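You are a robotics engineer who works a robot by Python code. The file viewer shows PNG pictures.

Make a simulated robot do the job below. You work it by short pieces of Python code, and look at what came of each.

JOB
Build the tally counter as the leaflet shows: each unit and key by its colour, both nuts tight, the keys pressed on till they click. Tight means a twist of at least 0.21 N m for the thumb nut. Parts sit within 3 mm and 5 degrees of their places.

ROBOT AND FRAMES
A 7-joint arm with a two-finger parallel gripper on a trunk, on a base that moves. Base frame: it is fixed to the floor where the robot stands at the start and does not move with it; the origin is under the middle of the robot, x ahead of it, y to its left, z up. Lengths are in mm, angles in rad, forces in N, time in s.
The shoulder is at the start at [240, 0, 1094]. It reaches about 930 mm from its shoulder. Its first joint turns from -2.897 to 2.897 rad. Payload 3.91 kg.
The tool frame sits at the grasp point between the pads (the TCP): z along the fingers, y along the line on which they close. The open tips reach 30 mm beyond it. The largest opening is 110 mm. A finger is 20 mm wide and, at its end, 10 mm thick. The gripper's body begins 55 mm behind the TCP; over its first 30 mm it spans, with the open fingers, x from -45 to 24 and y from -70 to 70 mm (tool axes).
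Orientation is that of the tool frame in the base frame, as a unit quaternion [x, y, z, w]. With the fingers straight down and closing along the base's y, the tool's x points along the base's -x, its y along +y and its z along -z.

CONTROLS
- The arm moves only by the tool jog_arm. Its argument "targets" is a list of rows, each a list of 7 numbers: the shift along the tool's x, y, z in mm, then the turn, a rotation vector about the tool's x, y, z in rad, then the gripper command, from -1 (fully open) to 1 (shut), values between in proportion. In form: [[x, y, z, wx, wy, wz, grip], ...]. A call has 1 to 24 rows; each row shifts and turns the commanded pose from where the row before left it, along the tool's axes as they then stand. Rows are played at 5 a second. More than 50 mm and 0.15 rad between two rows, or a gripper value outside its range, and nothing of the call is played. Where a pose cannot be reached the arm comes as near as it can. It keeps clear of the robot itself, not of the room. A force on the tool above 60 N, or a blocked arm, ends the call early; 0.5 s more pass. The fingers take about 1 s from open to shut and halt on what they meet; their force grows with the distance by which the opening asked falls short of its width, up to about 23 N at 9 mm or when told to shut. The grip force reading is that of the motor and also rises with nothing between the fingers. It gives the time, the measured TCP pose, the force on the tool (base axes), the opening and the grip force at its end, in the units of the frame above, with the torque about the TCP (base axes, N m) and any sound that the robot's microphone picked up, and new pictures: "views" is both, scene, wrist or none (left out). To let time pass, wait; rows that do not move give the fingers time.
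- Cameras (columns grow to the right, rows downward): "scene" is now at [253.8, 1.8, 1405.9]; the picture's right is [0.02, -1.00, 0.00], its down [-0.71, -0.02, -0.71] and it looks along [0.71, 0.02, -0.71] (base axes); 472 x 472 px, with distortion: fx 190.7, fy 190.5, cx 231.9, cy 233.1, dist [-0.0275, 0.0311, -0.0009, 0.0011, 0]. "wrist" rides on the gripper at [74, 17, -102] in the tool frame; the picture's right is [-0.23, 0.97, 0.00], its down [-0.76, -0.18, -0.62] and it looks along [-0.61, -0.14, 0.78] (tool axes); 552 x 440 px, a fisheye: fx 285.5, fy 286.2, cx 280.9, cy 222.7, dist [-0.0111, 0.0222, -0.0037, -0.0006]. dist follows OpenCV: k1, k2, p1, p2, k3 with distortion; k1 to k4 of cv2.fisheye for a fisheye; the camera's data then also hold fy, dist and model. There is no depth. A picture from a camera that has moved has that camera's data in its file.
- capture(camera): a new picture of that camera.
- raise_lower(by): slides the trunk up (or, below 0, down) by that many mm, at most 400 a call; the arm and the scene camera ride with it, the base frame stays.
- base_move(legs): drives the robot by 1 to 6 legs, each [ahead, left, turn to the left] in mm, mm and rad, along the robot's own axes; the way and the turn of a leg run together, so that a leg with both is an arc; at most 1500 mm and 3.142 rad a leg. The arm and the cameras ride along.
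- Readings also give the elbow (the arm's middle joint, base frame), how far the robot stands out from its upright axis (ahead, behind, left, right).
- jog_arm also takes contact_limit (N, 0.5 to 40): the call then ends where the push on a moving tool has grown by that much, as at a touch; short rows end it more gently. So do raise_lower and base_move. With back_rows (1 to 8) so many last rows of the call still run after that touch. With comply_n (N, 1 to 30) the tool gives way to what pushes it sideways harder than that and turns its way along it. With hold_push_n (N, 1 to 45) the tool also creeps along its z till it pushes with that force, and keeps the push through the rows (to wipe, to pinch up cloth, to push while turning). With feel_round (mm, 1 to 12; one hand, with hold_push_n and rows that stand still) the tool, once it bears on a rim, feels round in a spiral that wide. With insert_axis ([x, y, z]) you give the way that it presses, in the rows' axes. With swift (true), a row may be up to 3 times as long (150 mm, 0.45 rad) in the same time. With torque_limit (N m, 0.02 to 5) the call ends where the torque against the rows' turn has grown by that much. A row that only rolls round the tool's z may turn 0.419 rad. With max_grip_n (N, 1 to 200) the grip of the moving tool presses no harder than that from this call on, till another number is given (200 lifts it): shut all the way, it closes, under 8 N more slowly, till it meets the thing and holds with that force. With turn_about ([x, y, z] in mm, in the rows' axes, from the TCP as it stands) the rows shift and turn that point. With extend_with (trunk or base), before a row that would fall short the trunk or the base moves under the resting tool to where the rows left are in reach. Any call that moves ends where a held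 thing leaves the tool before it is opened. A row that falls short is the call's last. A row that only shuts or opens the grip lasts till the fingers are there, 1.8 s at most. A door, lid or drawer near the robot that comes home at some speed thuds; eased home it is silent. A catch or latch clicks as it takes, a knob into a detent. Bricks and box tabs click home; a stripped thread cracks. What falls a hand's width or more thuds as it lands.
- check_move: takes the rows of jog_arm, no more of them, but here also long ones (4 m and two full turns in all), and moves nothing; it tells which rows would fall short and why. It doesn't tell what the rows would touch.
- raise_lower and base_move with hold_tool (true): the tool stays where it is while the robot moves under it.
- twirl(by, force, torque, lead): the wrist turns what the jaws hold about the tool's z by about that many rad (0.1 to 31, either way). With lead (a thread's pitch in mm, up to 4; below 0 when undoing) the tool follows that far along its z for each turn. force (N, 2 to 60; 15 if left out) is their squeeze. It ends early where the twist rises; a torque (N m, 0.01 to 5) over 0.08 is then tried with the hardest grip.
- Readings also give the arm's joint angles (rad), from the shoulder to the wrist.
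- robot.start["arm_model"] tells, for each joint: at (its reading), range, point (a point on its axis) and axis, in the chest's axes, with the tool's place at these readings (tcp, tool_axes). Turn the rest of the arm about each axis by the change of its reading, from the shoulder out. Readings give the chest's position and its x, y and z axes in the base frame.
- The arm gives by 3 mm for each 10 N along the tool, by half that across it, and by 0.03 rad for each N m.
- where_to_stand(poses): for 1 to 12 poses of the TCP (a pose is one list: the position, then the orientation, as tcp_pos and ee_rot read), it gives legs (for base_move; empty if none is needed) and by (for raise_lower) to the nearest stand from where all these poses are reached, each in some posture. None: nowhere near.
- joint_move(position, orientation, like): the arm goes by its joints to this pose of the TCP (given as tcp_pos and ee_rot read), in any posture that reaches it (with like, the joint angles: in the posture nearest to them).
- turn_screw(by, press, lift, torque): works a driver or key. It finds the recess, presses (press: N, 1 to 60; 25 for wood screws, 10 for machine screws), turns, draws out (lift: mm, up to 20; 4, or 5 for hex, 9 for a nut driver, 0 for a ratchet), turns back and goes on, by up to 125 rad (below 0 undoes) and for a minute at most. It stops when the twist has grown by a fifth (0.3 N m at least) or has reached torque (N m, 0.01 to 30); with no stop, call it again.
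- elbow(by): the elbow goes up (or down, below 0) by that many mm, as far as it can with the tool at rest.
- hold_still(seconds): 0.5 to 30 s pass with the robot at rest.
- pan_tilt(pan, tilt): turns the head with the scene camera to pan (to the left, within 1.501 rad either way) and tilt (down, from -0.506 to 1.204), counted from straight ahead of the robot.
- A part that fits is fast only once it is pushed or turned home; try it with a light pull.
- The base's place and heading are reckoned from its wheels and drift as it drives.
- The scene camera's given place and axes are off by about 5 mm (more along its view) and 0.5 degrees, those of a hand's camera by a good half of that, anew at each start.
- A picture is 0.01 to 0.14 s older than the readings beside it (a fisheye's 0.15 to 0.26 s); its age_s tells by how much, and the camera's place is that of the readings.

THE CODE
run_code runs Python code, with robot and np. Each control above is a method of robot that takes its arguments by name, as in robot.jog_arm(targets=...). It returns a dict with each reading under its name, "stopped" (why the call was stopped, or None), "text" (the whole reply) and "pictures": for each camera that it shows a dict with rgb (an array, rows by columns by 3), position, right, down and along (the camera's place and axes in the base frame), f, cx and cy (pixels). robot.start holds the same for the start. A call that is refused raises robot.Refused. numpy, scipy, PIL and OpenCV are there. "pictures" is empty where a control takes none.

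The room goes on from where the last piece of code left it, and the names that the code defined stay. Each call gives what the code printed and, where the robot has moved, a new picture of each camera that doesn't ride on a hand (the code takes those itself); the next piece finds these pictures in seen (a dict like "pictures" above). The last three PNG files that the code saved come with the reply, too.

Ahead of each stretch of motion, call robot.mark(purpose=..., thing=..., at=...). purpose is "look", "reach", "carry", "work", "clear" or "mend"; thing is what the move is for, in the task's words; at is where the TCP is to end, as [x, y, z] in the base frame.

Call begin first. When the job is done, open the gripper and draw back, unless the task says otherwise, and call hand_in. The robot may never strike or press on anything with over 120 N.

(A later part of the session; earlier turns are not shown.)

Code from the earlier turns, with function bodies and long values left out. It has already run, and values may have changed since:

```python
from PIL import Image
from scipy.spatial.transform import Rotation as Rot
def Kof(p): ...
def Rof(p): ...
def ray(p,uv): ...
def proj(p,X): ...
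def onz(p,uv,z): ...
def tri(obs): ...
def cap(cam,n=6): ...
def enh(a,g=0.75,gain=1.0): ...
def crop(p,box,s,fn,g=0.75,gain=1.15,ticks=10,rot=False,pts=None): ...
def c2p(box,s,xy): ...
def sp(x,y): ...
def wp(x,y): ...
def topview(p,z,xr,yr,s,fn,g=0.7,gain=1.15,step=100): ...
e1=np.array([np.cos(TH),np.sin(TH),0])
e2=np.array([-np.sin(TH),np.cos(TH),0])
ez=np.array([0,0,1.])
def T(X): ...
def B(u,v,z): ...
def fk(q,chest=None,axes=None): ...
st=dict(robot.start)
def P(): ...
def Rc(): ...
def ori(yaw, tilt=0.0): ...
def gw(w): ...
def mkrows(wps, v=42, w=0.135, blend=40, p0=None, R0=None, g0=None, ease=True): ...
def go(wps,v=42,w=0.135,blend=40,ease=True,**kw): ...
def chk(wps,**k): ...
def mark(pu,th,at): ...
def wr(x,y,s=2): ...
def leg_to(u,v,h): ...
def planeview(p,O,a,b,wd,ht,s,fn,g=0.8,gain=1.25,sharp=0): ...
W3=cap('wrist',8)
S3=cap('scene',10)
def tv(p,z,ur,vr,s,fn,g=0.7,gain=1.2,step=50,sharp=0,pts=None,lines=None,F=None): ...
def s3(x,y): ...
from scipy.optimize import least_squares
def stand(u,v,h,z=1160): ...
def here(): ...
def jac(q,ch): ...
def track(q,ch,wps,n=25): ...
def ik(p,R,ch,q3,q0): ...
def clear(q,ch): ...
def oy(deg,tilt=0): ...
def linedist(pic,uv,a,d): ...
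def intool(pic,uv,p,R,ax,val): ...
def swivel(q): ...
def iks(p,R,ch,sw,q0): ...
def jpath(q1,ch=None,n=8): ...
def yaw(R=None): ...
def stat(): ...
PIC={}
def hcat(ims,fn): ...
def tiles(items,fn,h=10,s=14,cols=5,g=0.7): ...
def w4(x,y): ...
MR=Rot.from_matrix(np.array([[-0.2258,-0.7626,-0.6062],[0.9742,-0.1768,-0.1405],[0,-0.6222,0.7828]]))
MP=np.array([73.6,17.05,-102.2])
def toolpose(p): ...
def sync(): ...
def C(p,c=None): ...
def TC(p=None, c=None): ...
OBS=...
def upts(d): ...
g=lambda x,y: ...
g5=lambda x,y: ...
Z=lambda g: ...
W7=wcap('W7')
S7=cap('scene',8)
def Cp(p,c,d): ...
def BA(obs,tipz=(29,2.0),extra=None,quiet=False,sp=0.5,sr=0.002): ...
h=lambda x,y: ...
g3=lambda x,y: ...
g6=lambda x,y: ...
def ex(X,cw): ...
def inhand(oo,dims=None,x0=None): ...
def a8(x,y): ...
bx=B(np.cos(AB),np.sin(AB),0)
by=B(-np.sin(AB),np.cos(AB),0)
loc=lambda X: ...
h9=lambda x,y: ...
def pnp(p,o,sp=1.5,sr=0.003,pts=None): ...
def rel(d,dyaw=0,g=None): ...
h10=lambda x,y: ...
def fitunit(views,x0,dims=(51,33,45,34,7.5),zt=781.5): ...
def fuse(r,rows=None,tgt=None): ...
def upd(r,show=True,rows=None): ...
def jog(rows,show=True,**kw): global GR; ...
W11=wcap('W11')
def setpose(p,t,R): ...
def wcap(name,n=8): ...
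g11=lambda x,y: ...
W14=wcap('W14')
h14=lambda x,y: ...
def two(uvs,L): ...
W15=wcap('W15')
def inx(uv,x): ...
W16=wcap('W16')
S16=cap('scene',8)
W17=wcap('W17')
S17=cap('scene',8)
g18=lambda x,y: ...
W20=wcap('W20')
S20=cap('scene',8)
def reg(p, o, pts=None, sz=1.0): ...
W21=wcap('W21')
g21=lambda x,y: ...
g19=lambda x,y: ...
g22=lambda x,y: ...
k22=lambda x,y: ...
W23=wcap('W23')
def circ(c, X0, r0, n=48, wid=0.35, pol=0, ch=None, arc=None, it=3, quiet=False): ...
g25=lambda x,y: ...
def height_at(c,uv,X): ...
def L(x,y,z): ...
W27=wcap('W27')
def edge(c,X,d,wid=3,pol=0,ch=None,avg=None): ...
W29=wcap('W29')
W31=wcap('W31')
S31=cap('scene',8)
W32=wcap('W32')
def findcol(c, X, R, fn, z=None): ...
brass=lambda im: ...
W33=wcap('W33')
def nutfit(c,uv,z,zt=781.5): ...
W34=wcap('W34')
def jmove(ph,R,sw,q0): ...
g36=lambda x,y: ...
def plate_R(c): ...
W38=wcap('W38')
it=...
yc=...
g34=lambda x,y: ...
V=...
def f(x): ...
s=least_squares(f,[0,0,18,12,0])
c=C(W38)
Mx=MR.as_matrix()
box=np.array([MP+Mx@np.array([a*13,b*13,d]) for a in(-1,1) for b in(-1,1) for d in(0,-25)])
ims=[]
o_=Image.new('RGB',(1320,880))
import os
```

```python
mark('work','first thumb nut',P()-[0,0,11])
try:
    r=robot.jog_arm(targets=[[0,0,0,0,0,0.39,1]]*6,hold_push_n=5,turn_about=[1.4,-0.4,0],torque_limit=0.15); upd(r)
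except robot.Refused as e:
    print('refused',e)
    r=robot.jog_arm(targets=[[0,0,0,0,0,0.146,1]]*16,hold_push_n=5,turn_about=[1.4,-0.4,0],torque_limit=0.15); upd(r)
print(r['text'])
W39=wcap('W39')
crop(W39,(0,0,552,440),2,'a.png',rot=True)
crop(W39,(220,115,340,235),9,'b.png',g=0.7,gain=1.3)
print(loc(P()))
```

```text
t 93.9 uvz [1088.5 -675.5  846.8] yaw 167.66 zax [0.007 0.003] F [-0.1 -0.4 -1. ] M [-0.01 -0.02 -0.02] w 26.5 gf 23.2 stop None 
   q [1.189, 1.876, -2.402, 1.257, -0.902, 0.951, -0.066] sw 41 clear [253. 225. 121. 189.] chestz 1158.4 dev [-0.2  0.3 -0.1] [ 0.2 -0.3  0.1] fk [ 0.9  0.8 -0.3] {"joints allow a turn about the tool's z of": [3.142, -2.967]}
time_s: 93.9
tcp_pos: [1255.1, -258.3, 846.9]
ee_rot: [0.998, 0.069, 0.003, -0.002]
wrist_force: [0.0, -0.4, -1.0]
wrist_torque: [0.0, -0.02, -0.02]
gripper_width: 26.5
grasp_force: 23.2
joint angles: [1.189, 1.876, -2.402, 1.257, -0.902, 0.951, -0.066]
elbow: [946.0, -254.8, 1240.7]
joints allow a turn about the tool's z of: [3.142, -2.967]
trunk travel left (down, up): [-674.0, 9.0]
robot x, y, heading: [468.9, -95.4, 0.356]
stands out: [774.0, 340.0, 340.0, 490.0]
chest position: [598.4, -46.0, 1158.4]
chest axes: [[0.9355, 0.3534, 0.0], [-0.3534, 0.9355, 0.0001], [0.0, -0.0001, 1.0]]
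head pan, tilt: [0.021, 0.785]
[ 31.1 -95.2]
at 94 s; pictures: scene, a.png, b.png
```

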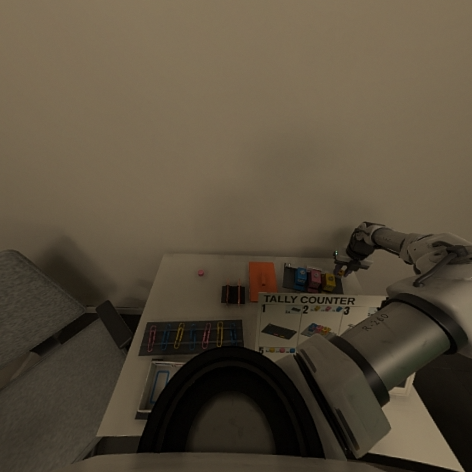

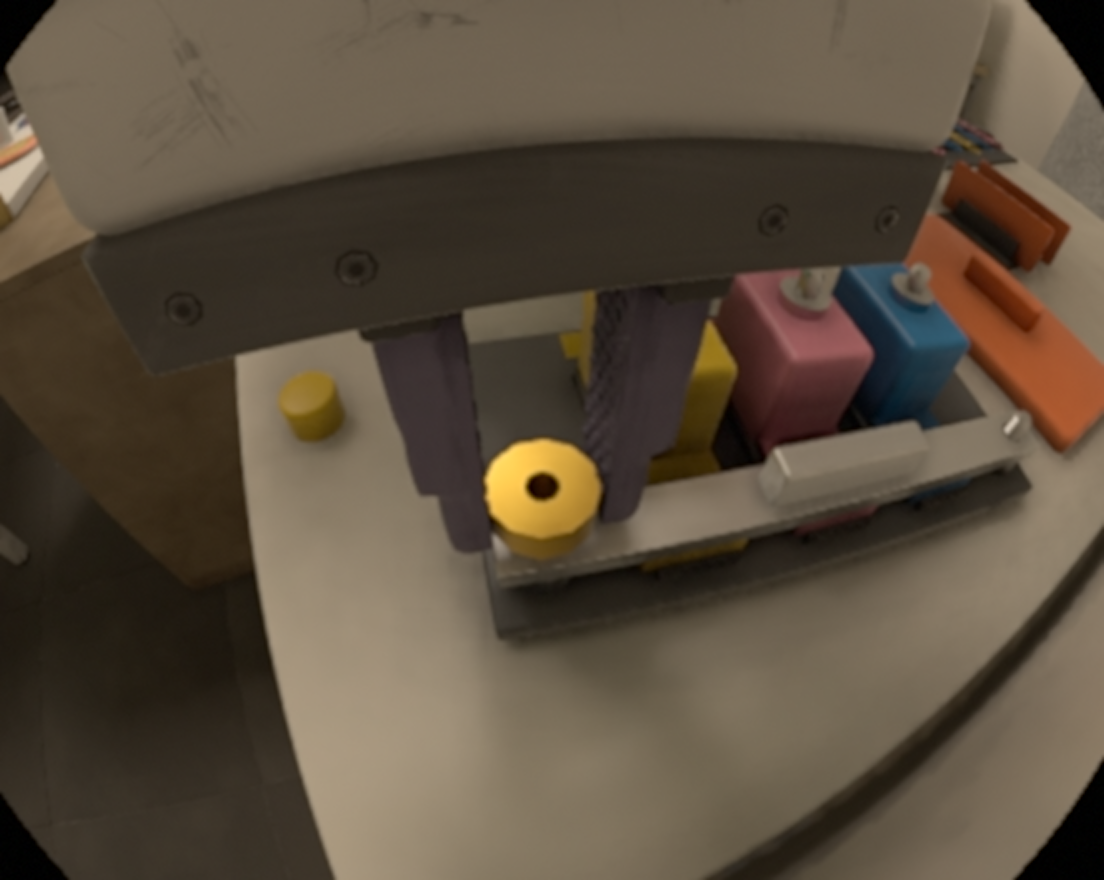

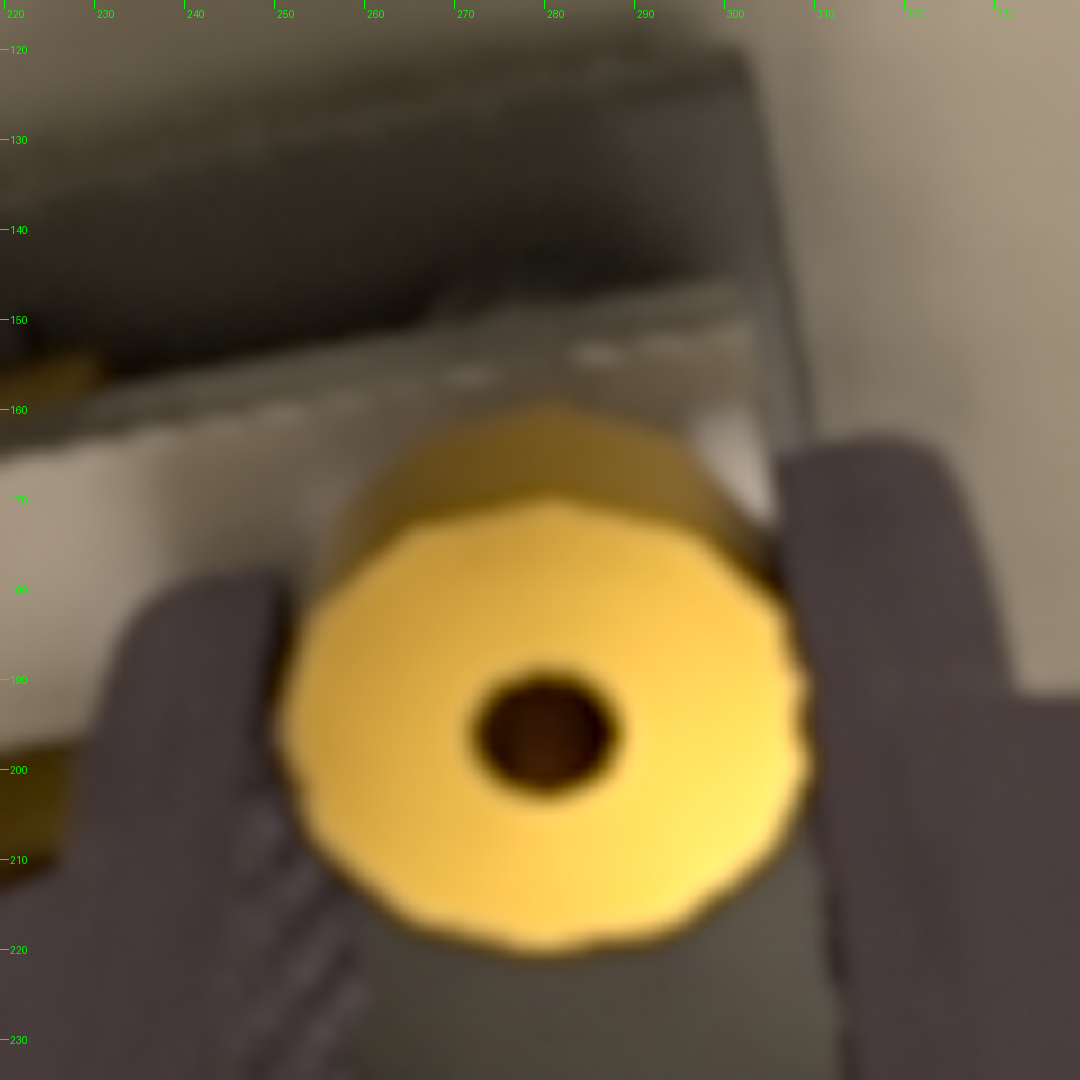

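```python
c=C(W39)
for z in (793,795):
    BR=onz(c,g34(745,78),z); BL=onz(c,wr(1031,484),z); print(z,'BR',loc(BR),'BL',loc(BL),np.linalg.norm(BR-BL),'FL?',[round(-63+edge(c,L(-63,y,z),bx,wid=4,pol=-1,avg=2*by),2) for y in (-105,-95,-85)],'back',[round(53+edge(c,L(53,y,z),bx,wid=3,pol=1,avg=2*by),2) for y in (-105,-95,-85,0)],'right',[round(-112+edge(c,L(x,-112,z),by,wid=3,pol=-1,avg=2*bx),2) for x in (48,42)])
print('nut',loc(P()+Rc().apply([1.4,-0.4,22])),'bar edges',[round(24+edge(c,L(24,y,808),bx,wid=3,pol=1,avg=2*by),2) for y in (-62,-55,-45)],[round(44+edge(c,L(44,y,808),bx,wid=2,pol=-1,avg=2*by),2) for y in (-62,-55,-45)])
yk=circ(c,L(-45,-172,795),11,wid=0.25,pol=-1,ch=(1,0,-1),arc=[(170,290)]); print('ykey',loc(yk[0]),yk[1:3])
yk=circ(c,L(-45,-172,799),11,wid=0.25,pol=-1,ch=(1,0,-1),arc=[(170,290)]); print('ykey',loc(yk[0]),yk[1:3])
yk=circ(C(W38),L(-45,-171,799),11,wid=0.25,pol=-1,ch=(1,0,-1),arc=[(190,330)]); print('ykey38',loc(yk[0]),yk[1:3])
```

```text
793 BR [  54.  -111.8] BL [ 59.9 112. ] 223.86936788185434 FL? [np.float64(-66.27), np.float64(-61.53), np.float64(-61.2)] back [np.float64(55.2), np.float64(55.45), np.float64(55.65), np.float64(55.05)] right [np.float64(-112.45), np.float64(-112.25)]
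795 BR [  54.7 -111.8] BL [ 60.5 109.1] 220.9444392868173 FL? [np.float64(-66.6), np.float64(-59.53), np.float64(-59.47)] back [np.float64(55.7), np.float64(55.7), np.float64(55.75), np.float64(52.1)] right [np.float64(-112.45), np.float64(-112.25)]
nut [ 32.6 -94.7] bar edges [np.float64(25.75), np.float64(25.85), np.float64(26.15)] [np.float64(45.6), np.float64(45.73), np.float64(45.8)]
ykey [ -48.1 -167.4] (np.float64(11.846071146864269), np.float64(0.09838710999533529))
ykey [ -44.2 -166.2] (np.float64(11.279168952436342), np.float64(0.057811252911151634))
ykey38 [ -43.9 -168.9] (np.float64(11.181931585822769), np.float64(0.018927267752641086))
at 94 s; pictures: none, as the robot has not moved
```

```python
for n in ('W23','W38','W39'):
    c=C(PIC[n]); print(n,'table back',[round(1196+edge(c,B(1196,v,783),e1,wid=7,pol=-1,avg=3*e2),1) for v in (-480,-520,-560,-600,-640,-680)],'table right',[round(-770+edge(c,B(u,-770,783),e2,wid=8,pol=1,avg=3*e1),1) for u in (980,1020,1060,1100)])
pc=robot.capture(camera='wrist')['pictures']['wrist']; t,R=toolpose(pc); print(T(t),yaw(R),yaw(Rot.from_matrix(fk(st['joint angles'],*here())[1])))
hcat([tv(C(W23),793,(960,1220),(-780,-400),1.9,None,step=20),tv(C(W39),793,(960,1220),(-780,-400),1.9,None,step=20)],'a.png')
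```

```text
W23 table back [np.float64(1194.6), np.float64(1194.5), np.float64(1194.1), np.float64(1189.0), np.float64(1194.4), np.float64(1201.7)] table right [np.float64(-764.4), np.float64(-764.8), np.float64(-764.9), np.float64(-765.1)]
W38 table back [np.float64(1194.2), np.float64(1196.1), np.float64(1195.8), np.float64(1195.5), np.float64(1195.4), np.float64(1195.0)] table right [np.float64(-765.1), np.float64(-765.2), np.float64(-765.2), np.float64(-765.6)]
W39 table back [np.float64(1202.4), np.float64(1201.7), np.float64(1200.0), np.float64(1198.4), np.float64(1197.0), np.float64(1195.2)] table right [np.float64(-762.4), np.float64(-762.7), np.float64(-763.9), np.float64(-765.3)]
[1088.374 -675.209  846.761] 167.6150621448708 167.7323655409016
at 94 s; pictures: a.png
```

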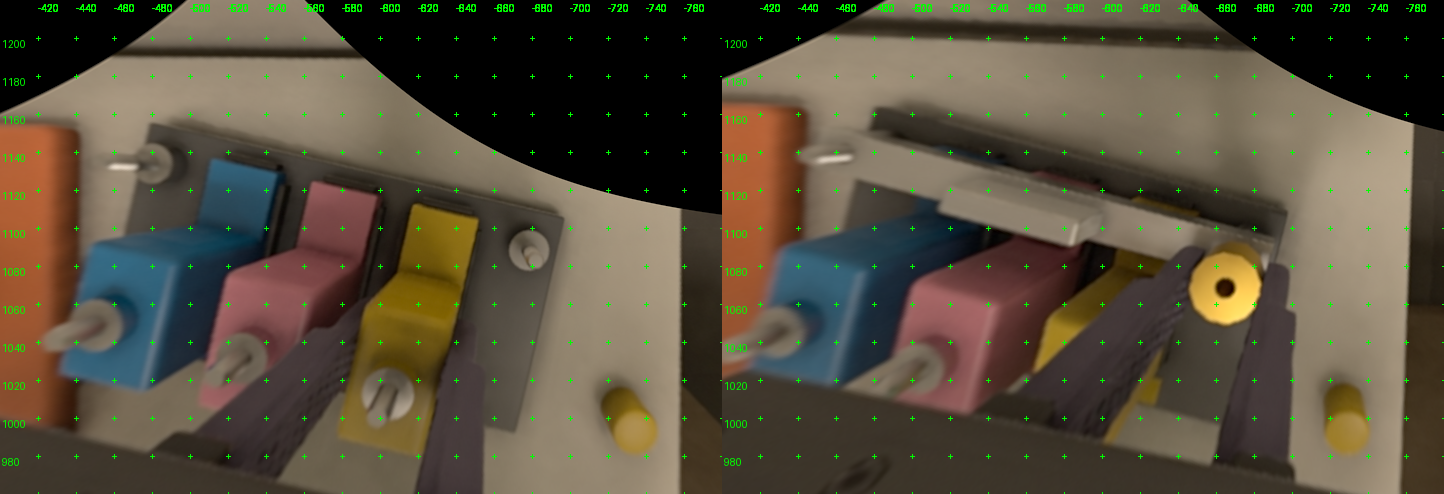

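```python
def settle(s=0.5): return upd(robot.hold_still(seconds=s),rows=[])
settle()
W40=wcap('W40'); c=C(W40)
print('table back',[round(1196+edge(c,B(1196,v,783),e1,wid=7,pol=-1,avg=3*e2),1) for v in (-480,-520,-560,-600,-640,-680)],'table right',[round(-770+edge(c,B(u,-770,783),e2,wid=8,pol=1,avg=3*e1),1) for u in (980,1020,1060,1100)])
print('nut',loc(P()+Rc().apply([1.4,-0.4,22])),'bar edges',[round(24+edge(c,L(24,y,808),bx,wid=3,pol=1,avg=2*by),2) for y in (-62,-55,-45)],[round(44+edge(c,L(44,y,808),bx,wid=2,pol=-1,avg=2*by),2) for y in (-62,-55,-45)])
print('right',[round(-112+edge(c,L(x,-112,793),by,wid=3,pol=-1,avg=2*bx),2) for x in (48,42)],'front',[round(-63+edge(c,L(-63,y,793),bx,wid=4,pol=-1,avg=2*by),2) for y in (-100,-95,-85)])
crop(W40,(220,105,340,225),9,'b.png',g=0.6,gain=1.3,pts=proj(c,np.array([L(33.8,-95.7,z) for z in (801,808,820,830)])))
crop(W40,(20,100,420,310),3.6,'a.png',g=0.6,gain=1.3)
```

```text
t 94.4 uvz [1088.6 -675.5  847.1] yaw 167.67 zax [0.007 0.003] F [-0.  -0.1  0.3] M [ 0.02 -0.02 -0.01] w 26.5 gf 23.6 stop None 
   q [1.19, 1.878, -2.402, 1.258, -0.902, 0.951, -0.066] sw 41 clear [254. 225. 122. 188.] chestz 1158.5 dev [-0.1  0.3  0.1] [ 0.2 -0.2  0.3] fk [0.7 0.2 0.4] {'mean force': [0.32, 0.16, -0.5]}
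table back [np.float64(1197.4), np.float64(1197.0), np.float64(1196.7), np.float64(1196.2), np.float64(1195.8), np.float64(1195.2)] table right [np.float64(-764.1), np.float64(-764.4), np.float64(-764.8), np.float64(-765.1)]
nut [ 32.7 -94.6] bar edges [np.float64(25.05), np.float64(24.8), np.float64(24.8)] [np.float64(44.7), np.float64(44.73), np.float64(44.83)]
right [np.float64(-111.9), np.float64(-112.0)] front [np.float64(-61.13), np.float64(-61.2), np.float64(-61.07)]
at 94 s; pictures: scene, b.png, a.png
```

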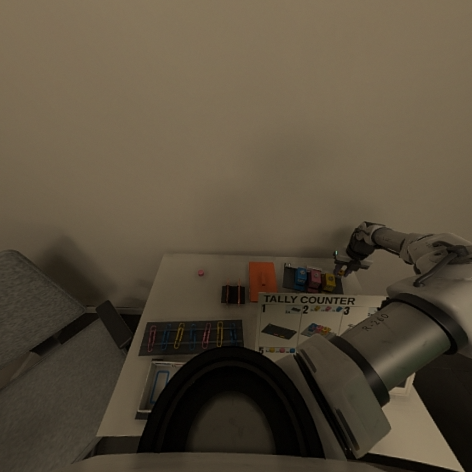

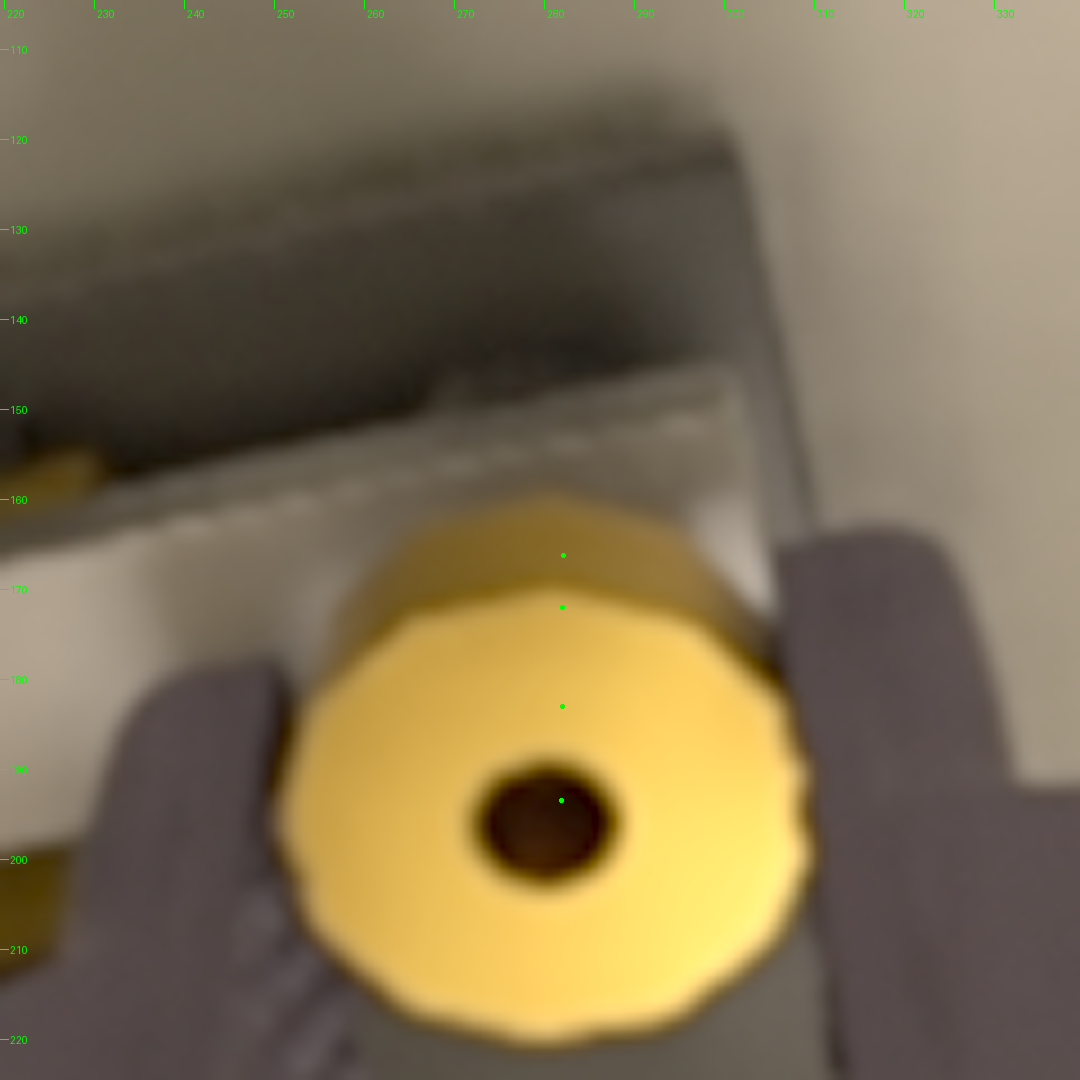

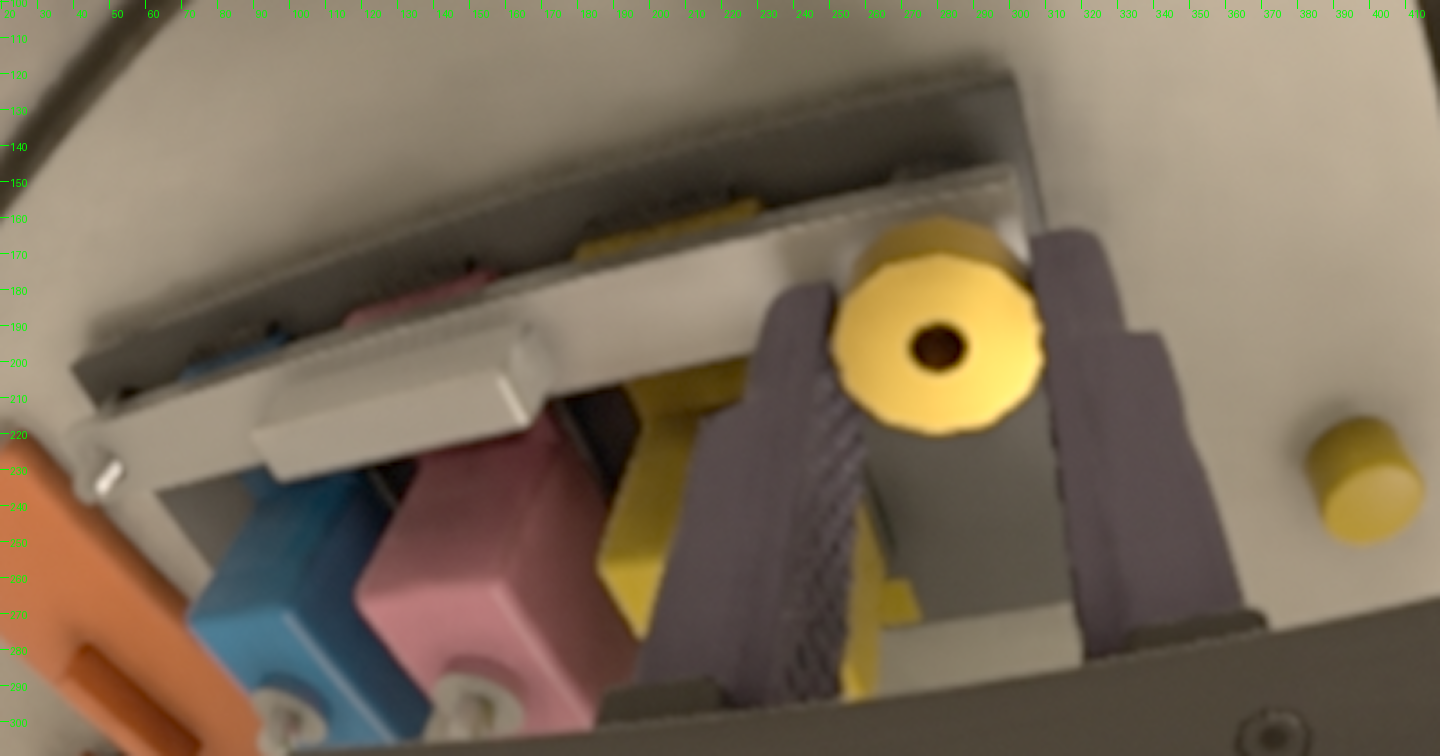

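```python
rows=[rel(0.7*bx-0.9*by),Z(1.0)]+[[0,0,0,0,0,0.39,1]]*6+[Z(1.0)]*2
r=jog(rows,hold_push_n=6,turn_about=[1.7,-0.3,0],torque_limit=0.15)
W41=wcap('W41'); c=C(W41)
print('nut',loc(P()+Rc().apply([1.7,-0.3,22])))
crop(W41,(0,0,552,440),2,'a.png',rot=True)
crop(W41,(220,105,340,225),9,'b.png',g=0.6,gain=1.3,pts=proj(c,np.array([L(34,-95.8,z) for z in (801,808,820,830)])))
```

```text
t 96.7 uvz [1094.6 -675.1  844.3] yaw 33.75 zax [0.008 0.003] F [3.2 2.  4.5] M [-0.07 -0.04 -0.01] w 26.5 gf 23.0 stop None 
   q [1.087, 1.923, -2.578, 1.23, -0.698, 0.881, 2.176] sw 31 clear [250. 227. 134. 194.] chestz 1158.5 dev [ 0.6 -0.3 -0.2] [-0.6  0.3  0.2] fk [ 1.1  0.6 -1.3] {'mean force': [1.21, 3.01, 4.95], "joints allow a turn about the tool's z of": [0.698, -5.411]}
nut [ 36.2 -94.7]
at 97 s; pictures: scene, a.png, b.png
```

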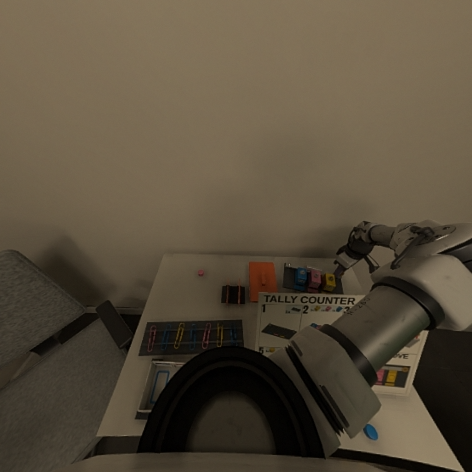

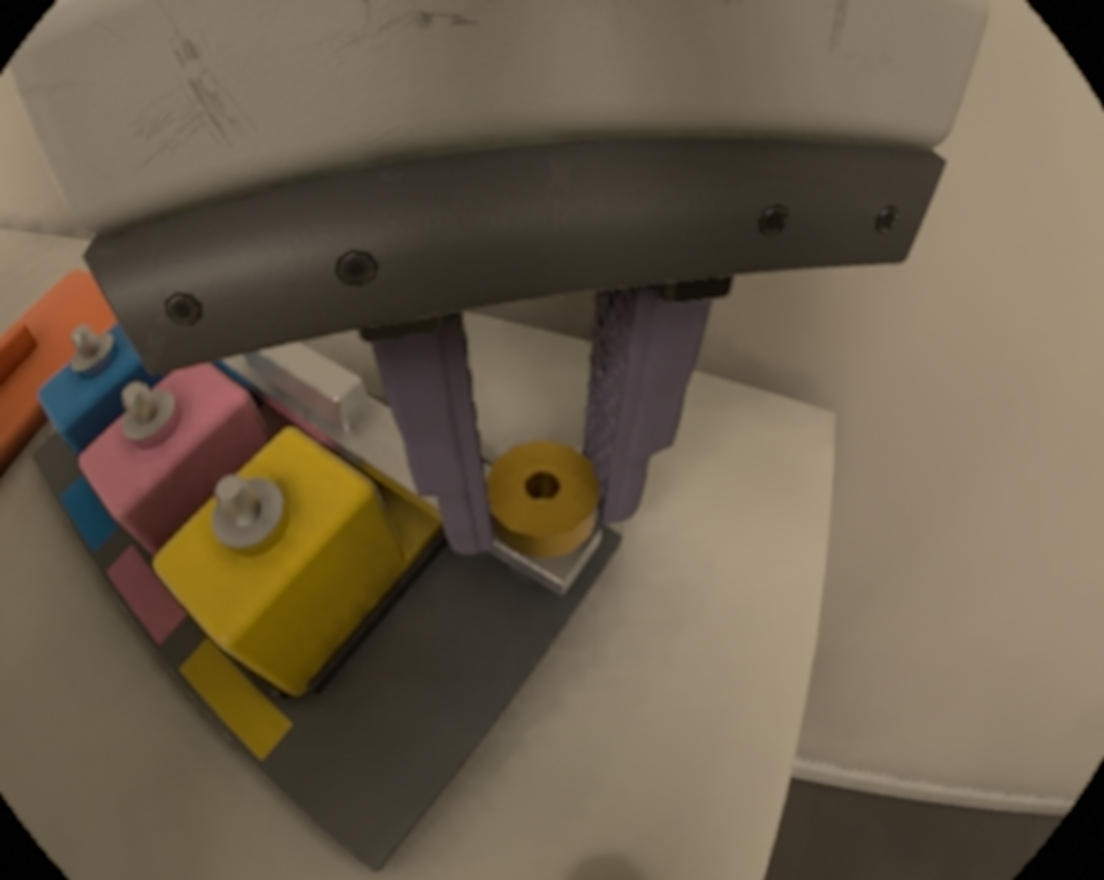

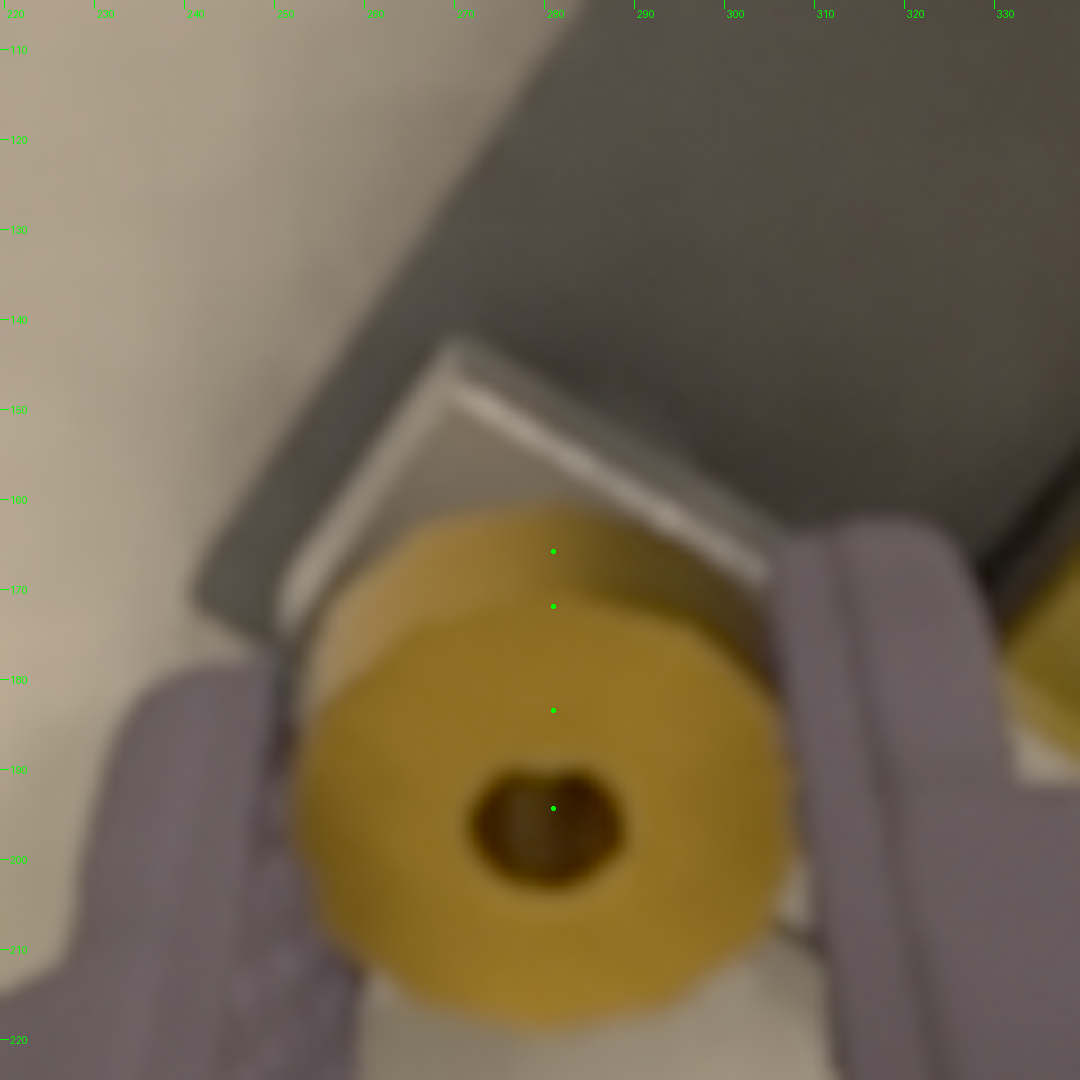

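```python
r=jog([[0,0,-1.4,0,0,0,1]]*2+[Z(1.0)]*3)
W42=wcap('W42')
tiles([('41',W41,(280,196)),('42',W42,(280,196)),('41',W41,(268,150)),('42',W42,(268,150))],'a.png',h=16,s=11,cols=4)
```

```text
t 97.8 uvz [1094.6 -675.1  845.8] yaw 33.76 zax [0.009 0.003] F [ 5.   0.8 -1.9] M [ 0.   -0.04  0.  ] w 26.5 gf 22.7 stop None 
   q [1.107, 1.915, -2.543, 1.236, -0.738, 0.888, 2.197] sw 33 clear [250. 226. 132. 194.] chestz 1158.7 dev [ 0.5 -0.5 -1.3] [-0.6  0.4 -1.3] fk [ 1.3  0.9 -2.5] {'mean force': [5.46, 2.3, -0.81], "joints allow a turn about the tool's z of": [0.698, -5.411]}
at 98 s; pictures: scene, a.png
```

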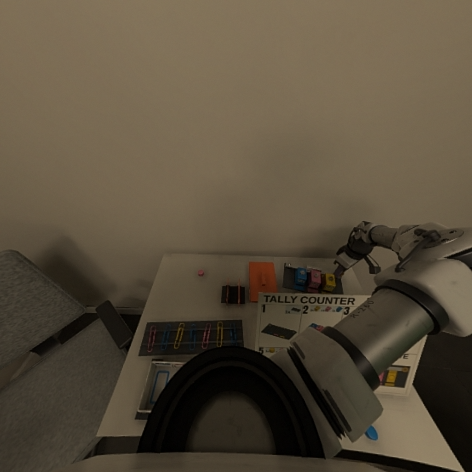

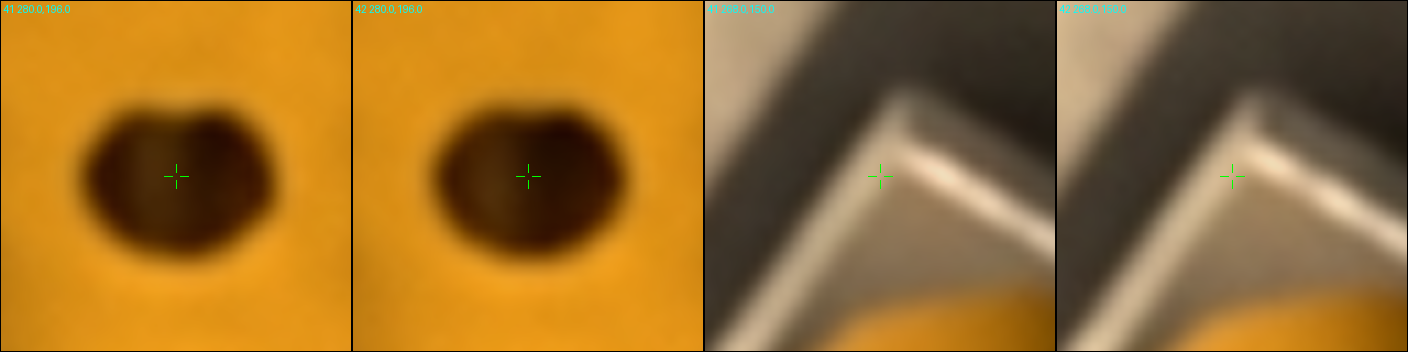

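```python
def roll_rows(dp,ang,g,n=None,tilt=None):
    n=n or int(np.ceil(abs(ang)/0.41)); return [[0,0,0,0,0,ang/n,g]]*n
SR=L(34.2,-95.6,801)
jog([Z(gw(36))])
d=SR-P(); d[2]=843.6-P()[2]; print(T(d))
lev=Rc().inv().apply(np.cross(Rc().as_matrix()[:,2],[0,0,-1]))
row=rel(d); row[3:6]=[float(x) for x in lev+[0,0,-0.14]]
jog([row]+roll_rows(0,-3.6,gw(36)))
W43=wcap('W43')
r=robot.twirl(by=6.28,lead=1.25,torque=0.08,force=12); upd(r); print(r['text'])
GR=gw(st['gripper_width'])
W44=wcap('W44')
tiles([('43',W43,(280,192)),('44',W44,(280,192))],'b.png',h=50,s=7,cols=2)
crop(W44,(0,0,552,440),2,'a.png',rot=True); print(loc(P()))
```

```text
t 99.0 uvz [1094.6 -675.2  845.3] yaw 33.77 zax [0.009 0.003] F [ 0.5  0.1 -0.2] M [-0.   -0.01 -0.02] w 36.8 gf 0.1 stop None 
   q [1.107, 1.913, -2.543, 1.234, -0.738, 0.89, 2.197] sw 33 clear [250. 226. 131. 194.] chestz 1158.8 dev [ 0.5 -0.5 -0.8] [-0.5  0.3 -0.8] fk [ 0.8  0.9 -2.4] {'mean force': [-0.09, 0.19, 0.04], "joints allow a turn about the tool's z of": [0.698, -5.411]}
[-3.106 -1.403 -1.683]
t 101.6 uvz [1090.  -677.4  842.3] yaw -111.88 zax [-0.005 -0.004] F [ 0.4  0.7 -0.6] M [-0.03  0.    0.01] w 36.8 gf 0.1 stop None 
   q [1.349, 1.627, -1.969, 1.241, -1.386, 1.222, -1.333] sw 69 clear [221. 188.  72. 190.] chestz 1158.4 dev [-0.  0. -0.] [-1.2 -0.7 -1.2] fk [-1.1 -0.1 -1.3] {"joints allow a turn about the tool's z of": [4.538, -1.571]}
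t 119.1 uvz [1092.2 -677.4  841. ] yaw 128.2 zax [-0.005 -0.003] F [-0.1  0.1 -0.2] M [0.01 0.01 0.01] w 41.7 gf 0.1 stop None 
   q [1.304, 1.7, -2.091, 1.23, -1.253, 1.14, 0.733] sw 61 clear [228. 195.  87. 193.] chestz 1158.4 dev [ 0.1 -0.7  0.7] [-0.1  0.7 -0.7] fk [-0.2  0.4 -0.3] {'mean force': [0.25, 0.3, 0.09], 'fingers rolled': 6.283, 'strokes': 3}
time_s: 119.1
tcp_pos: [1258.6, -257.9, 840.3]
ee_rot: [0.962, -0.272, -0.001, 0.003]
wrist_force: [-0.1, 0.1, -0.2]
mean force: [0.25, 0.3, 0.09]
wrist_torque: [0.01, 0.01, 0.01]
gripper_width: 41.7
grasp_force: 0.1
joint angles: [1.304, 1.7, -2.091, 1.23, -1.253, 1.14, 0.733]
elbow: [927.7, -281.6, 1185.9]
trunk travel left (down, up): [-673.0, 9.0]
robot x, y, heading: [468.9, -95.4, 0.356]
stands out: [743.0, 340.0, 340.0, 525.0]
chest position: [598.3, -46.9, 1158.4]
chest axes: [[0.9355, 0.3533, 0.0], [-0.3533, 0.9355, 0.0], [0.0, 0.0, 1.0]]
head pan, tilt: [0.021, 0.785]
fingers rolled: 6.283
strokes: 3
[ 35.1 -96.2]
at 119 s; pictures: scene, b.png, a.png
```

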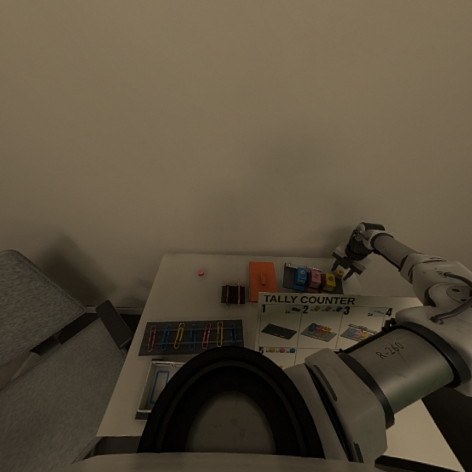

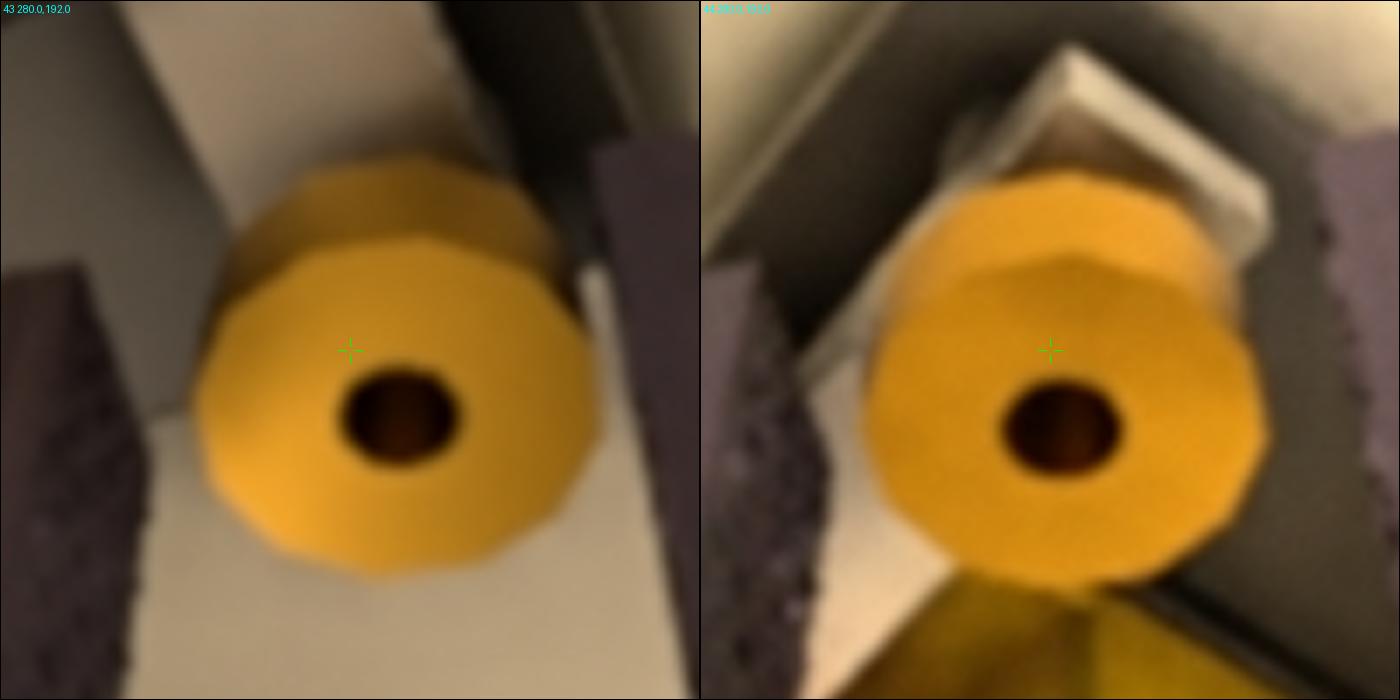

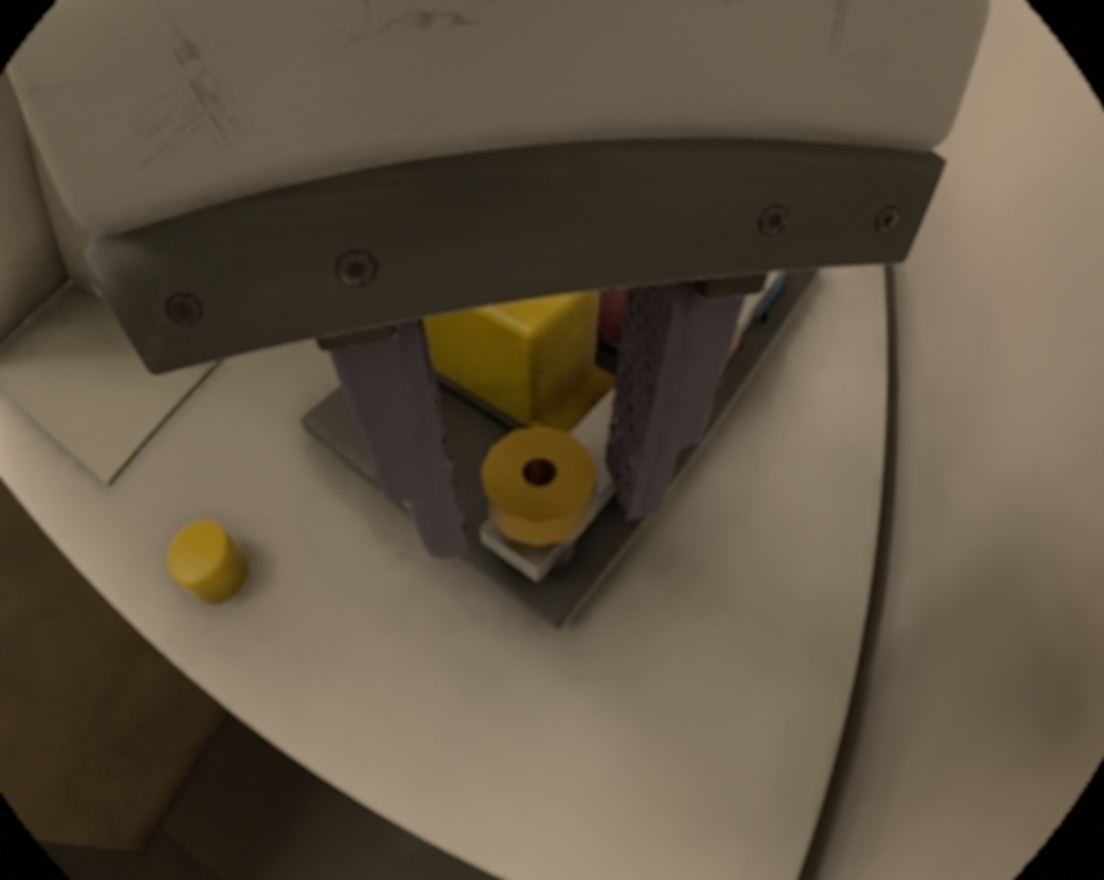

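```python
def nuth(W,uv,side=-1,quiet=False):
    c=C(W); t_=TC(W)
    hh=circ(t_,onz(t_,uv,14),4.1,pol=1,wid=0.3,ch=(1,1,0)); uvh=proj(t_,hh[0]); return uvh,hh[1]
def corner_stud(c,BR,FR,z=793):
    a=onz(c,BR,z); b=onz(c,FR,z); ex_=(a-b)/np.linalg.norm(a-b); ey_=np.cross(ez,ex_); return a-19.3*ex_+16.1*ey_,np.linalg.norm(a-b),np.degrees(np.arctan2(ex_@by,ex_@bx))
for n,uv,BR,FR in [('W44',(281.7,203.3),wr(560,624),wr(301,423)),('W41',(280.3,196),wr(623,539),wr(378,872))]:
    c=C(PIC[n]); S_,l,an=corner_stud(c,BR,FR); uvh,rr=nuth(PIC[n],uv); print(n,loc(S_),round(l,1),round(an,2),uvh,rr,'top',height_at(c,uvh,S_),'top(SR)',height_at(c,uvh,SR))
for n,uv in [('W38',(280.3,196)),('W40',(280.3,196)),('W43',(287,201.5))]: print(n,height_at(C(PIC[n]),nuth(PIC[n],uv)[0],SR))
crop(W44,(180,100,420,270),6,'a.png',g=0.6,gain=1.4)
```

```text
W44 [ 35.3 -96.8] 114.7 -0.04 [281.816 203.447] 3.982135671603177 top 829.4751422661986 top(SR) 827.1226970109421
W41 [ 33.8 -96.3] 115.6 -0.37 [280.301 196.488] 4.009710131017352 top 832.4235208582869 top(SR) 831.3891494499983
W38 832.9551283569293
W40 833.0387052487039
W43 830.6857387840018
at 119 s; pictures: a.png
```

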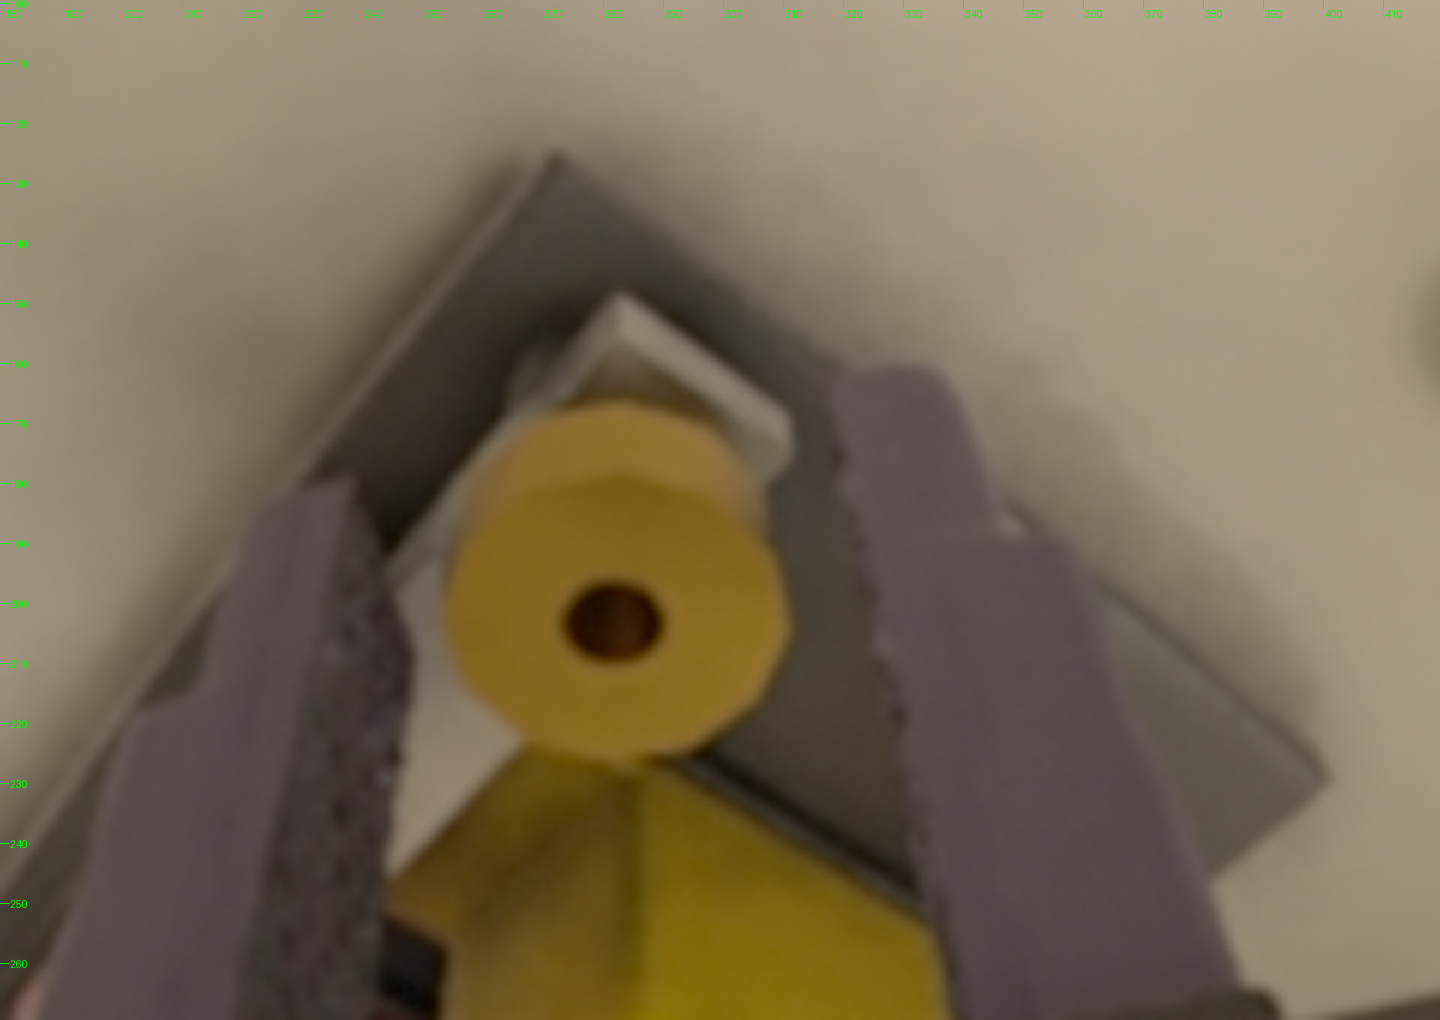

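```python
r=robot.twirl(by=12.57,lead=0.5,torque=0.08,force=12); upd(r); print(r['text'][-200:])
GR=gw(st['gripper_width'])
W45=wcap('W45')
crop(W45,(0,0,552,440),2,'a.png',rot=True); print(loc(P()))
crop(W45,(180,100,420,270),6,'b.png',g=0.6,gain=1.4)
```

```text
t 150.6 uvz [1092.3 -677.4  838.8] yaw 127.59 zax [-0.012 -0.007] F [-0.4 -0.4  0.8] M [ 0.02 -0.03  0.01] w 41.7 gf 0.1 stop None 
   q [1.297, 1.698, -2.098, 1.225, -1.253, 1.141, 0.745] sw 61 clear [226. 193.  87. 195.] chestz 1158.4 dev [ 0.  -0.5  0.3] [-0.   0.5 -0.3] fk [-0.1  1.2 -0.7] {'mean force': [0.25, 0.06, -0.15], 'fingers rolled': 12.566, 'strokes': 6}
40.0, 340.0, 525.0]
chest position: [598.3, -46.8, 1158.4]
chest axes: [[0.9355, 0.3534, 0.0], [-0.3534, 0.9355, 0.0], [0.0, 0.0, 1.0]]
head pan, tilt: [0.021, 0.785]
fingers rolled: 12.566
strokes: 6
[ 35.1 -96.2]
at 151 s; pictures: scene, a.png, b.png
```

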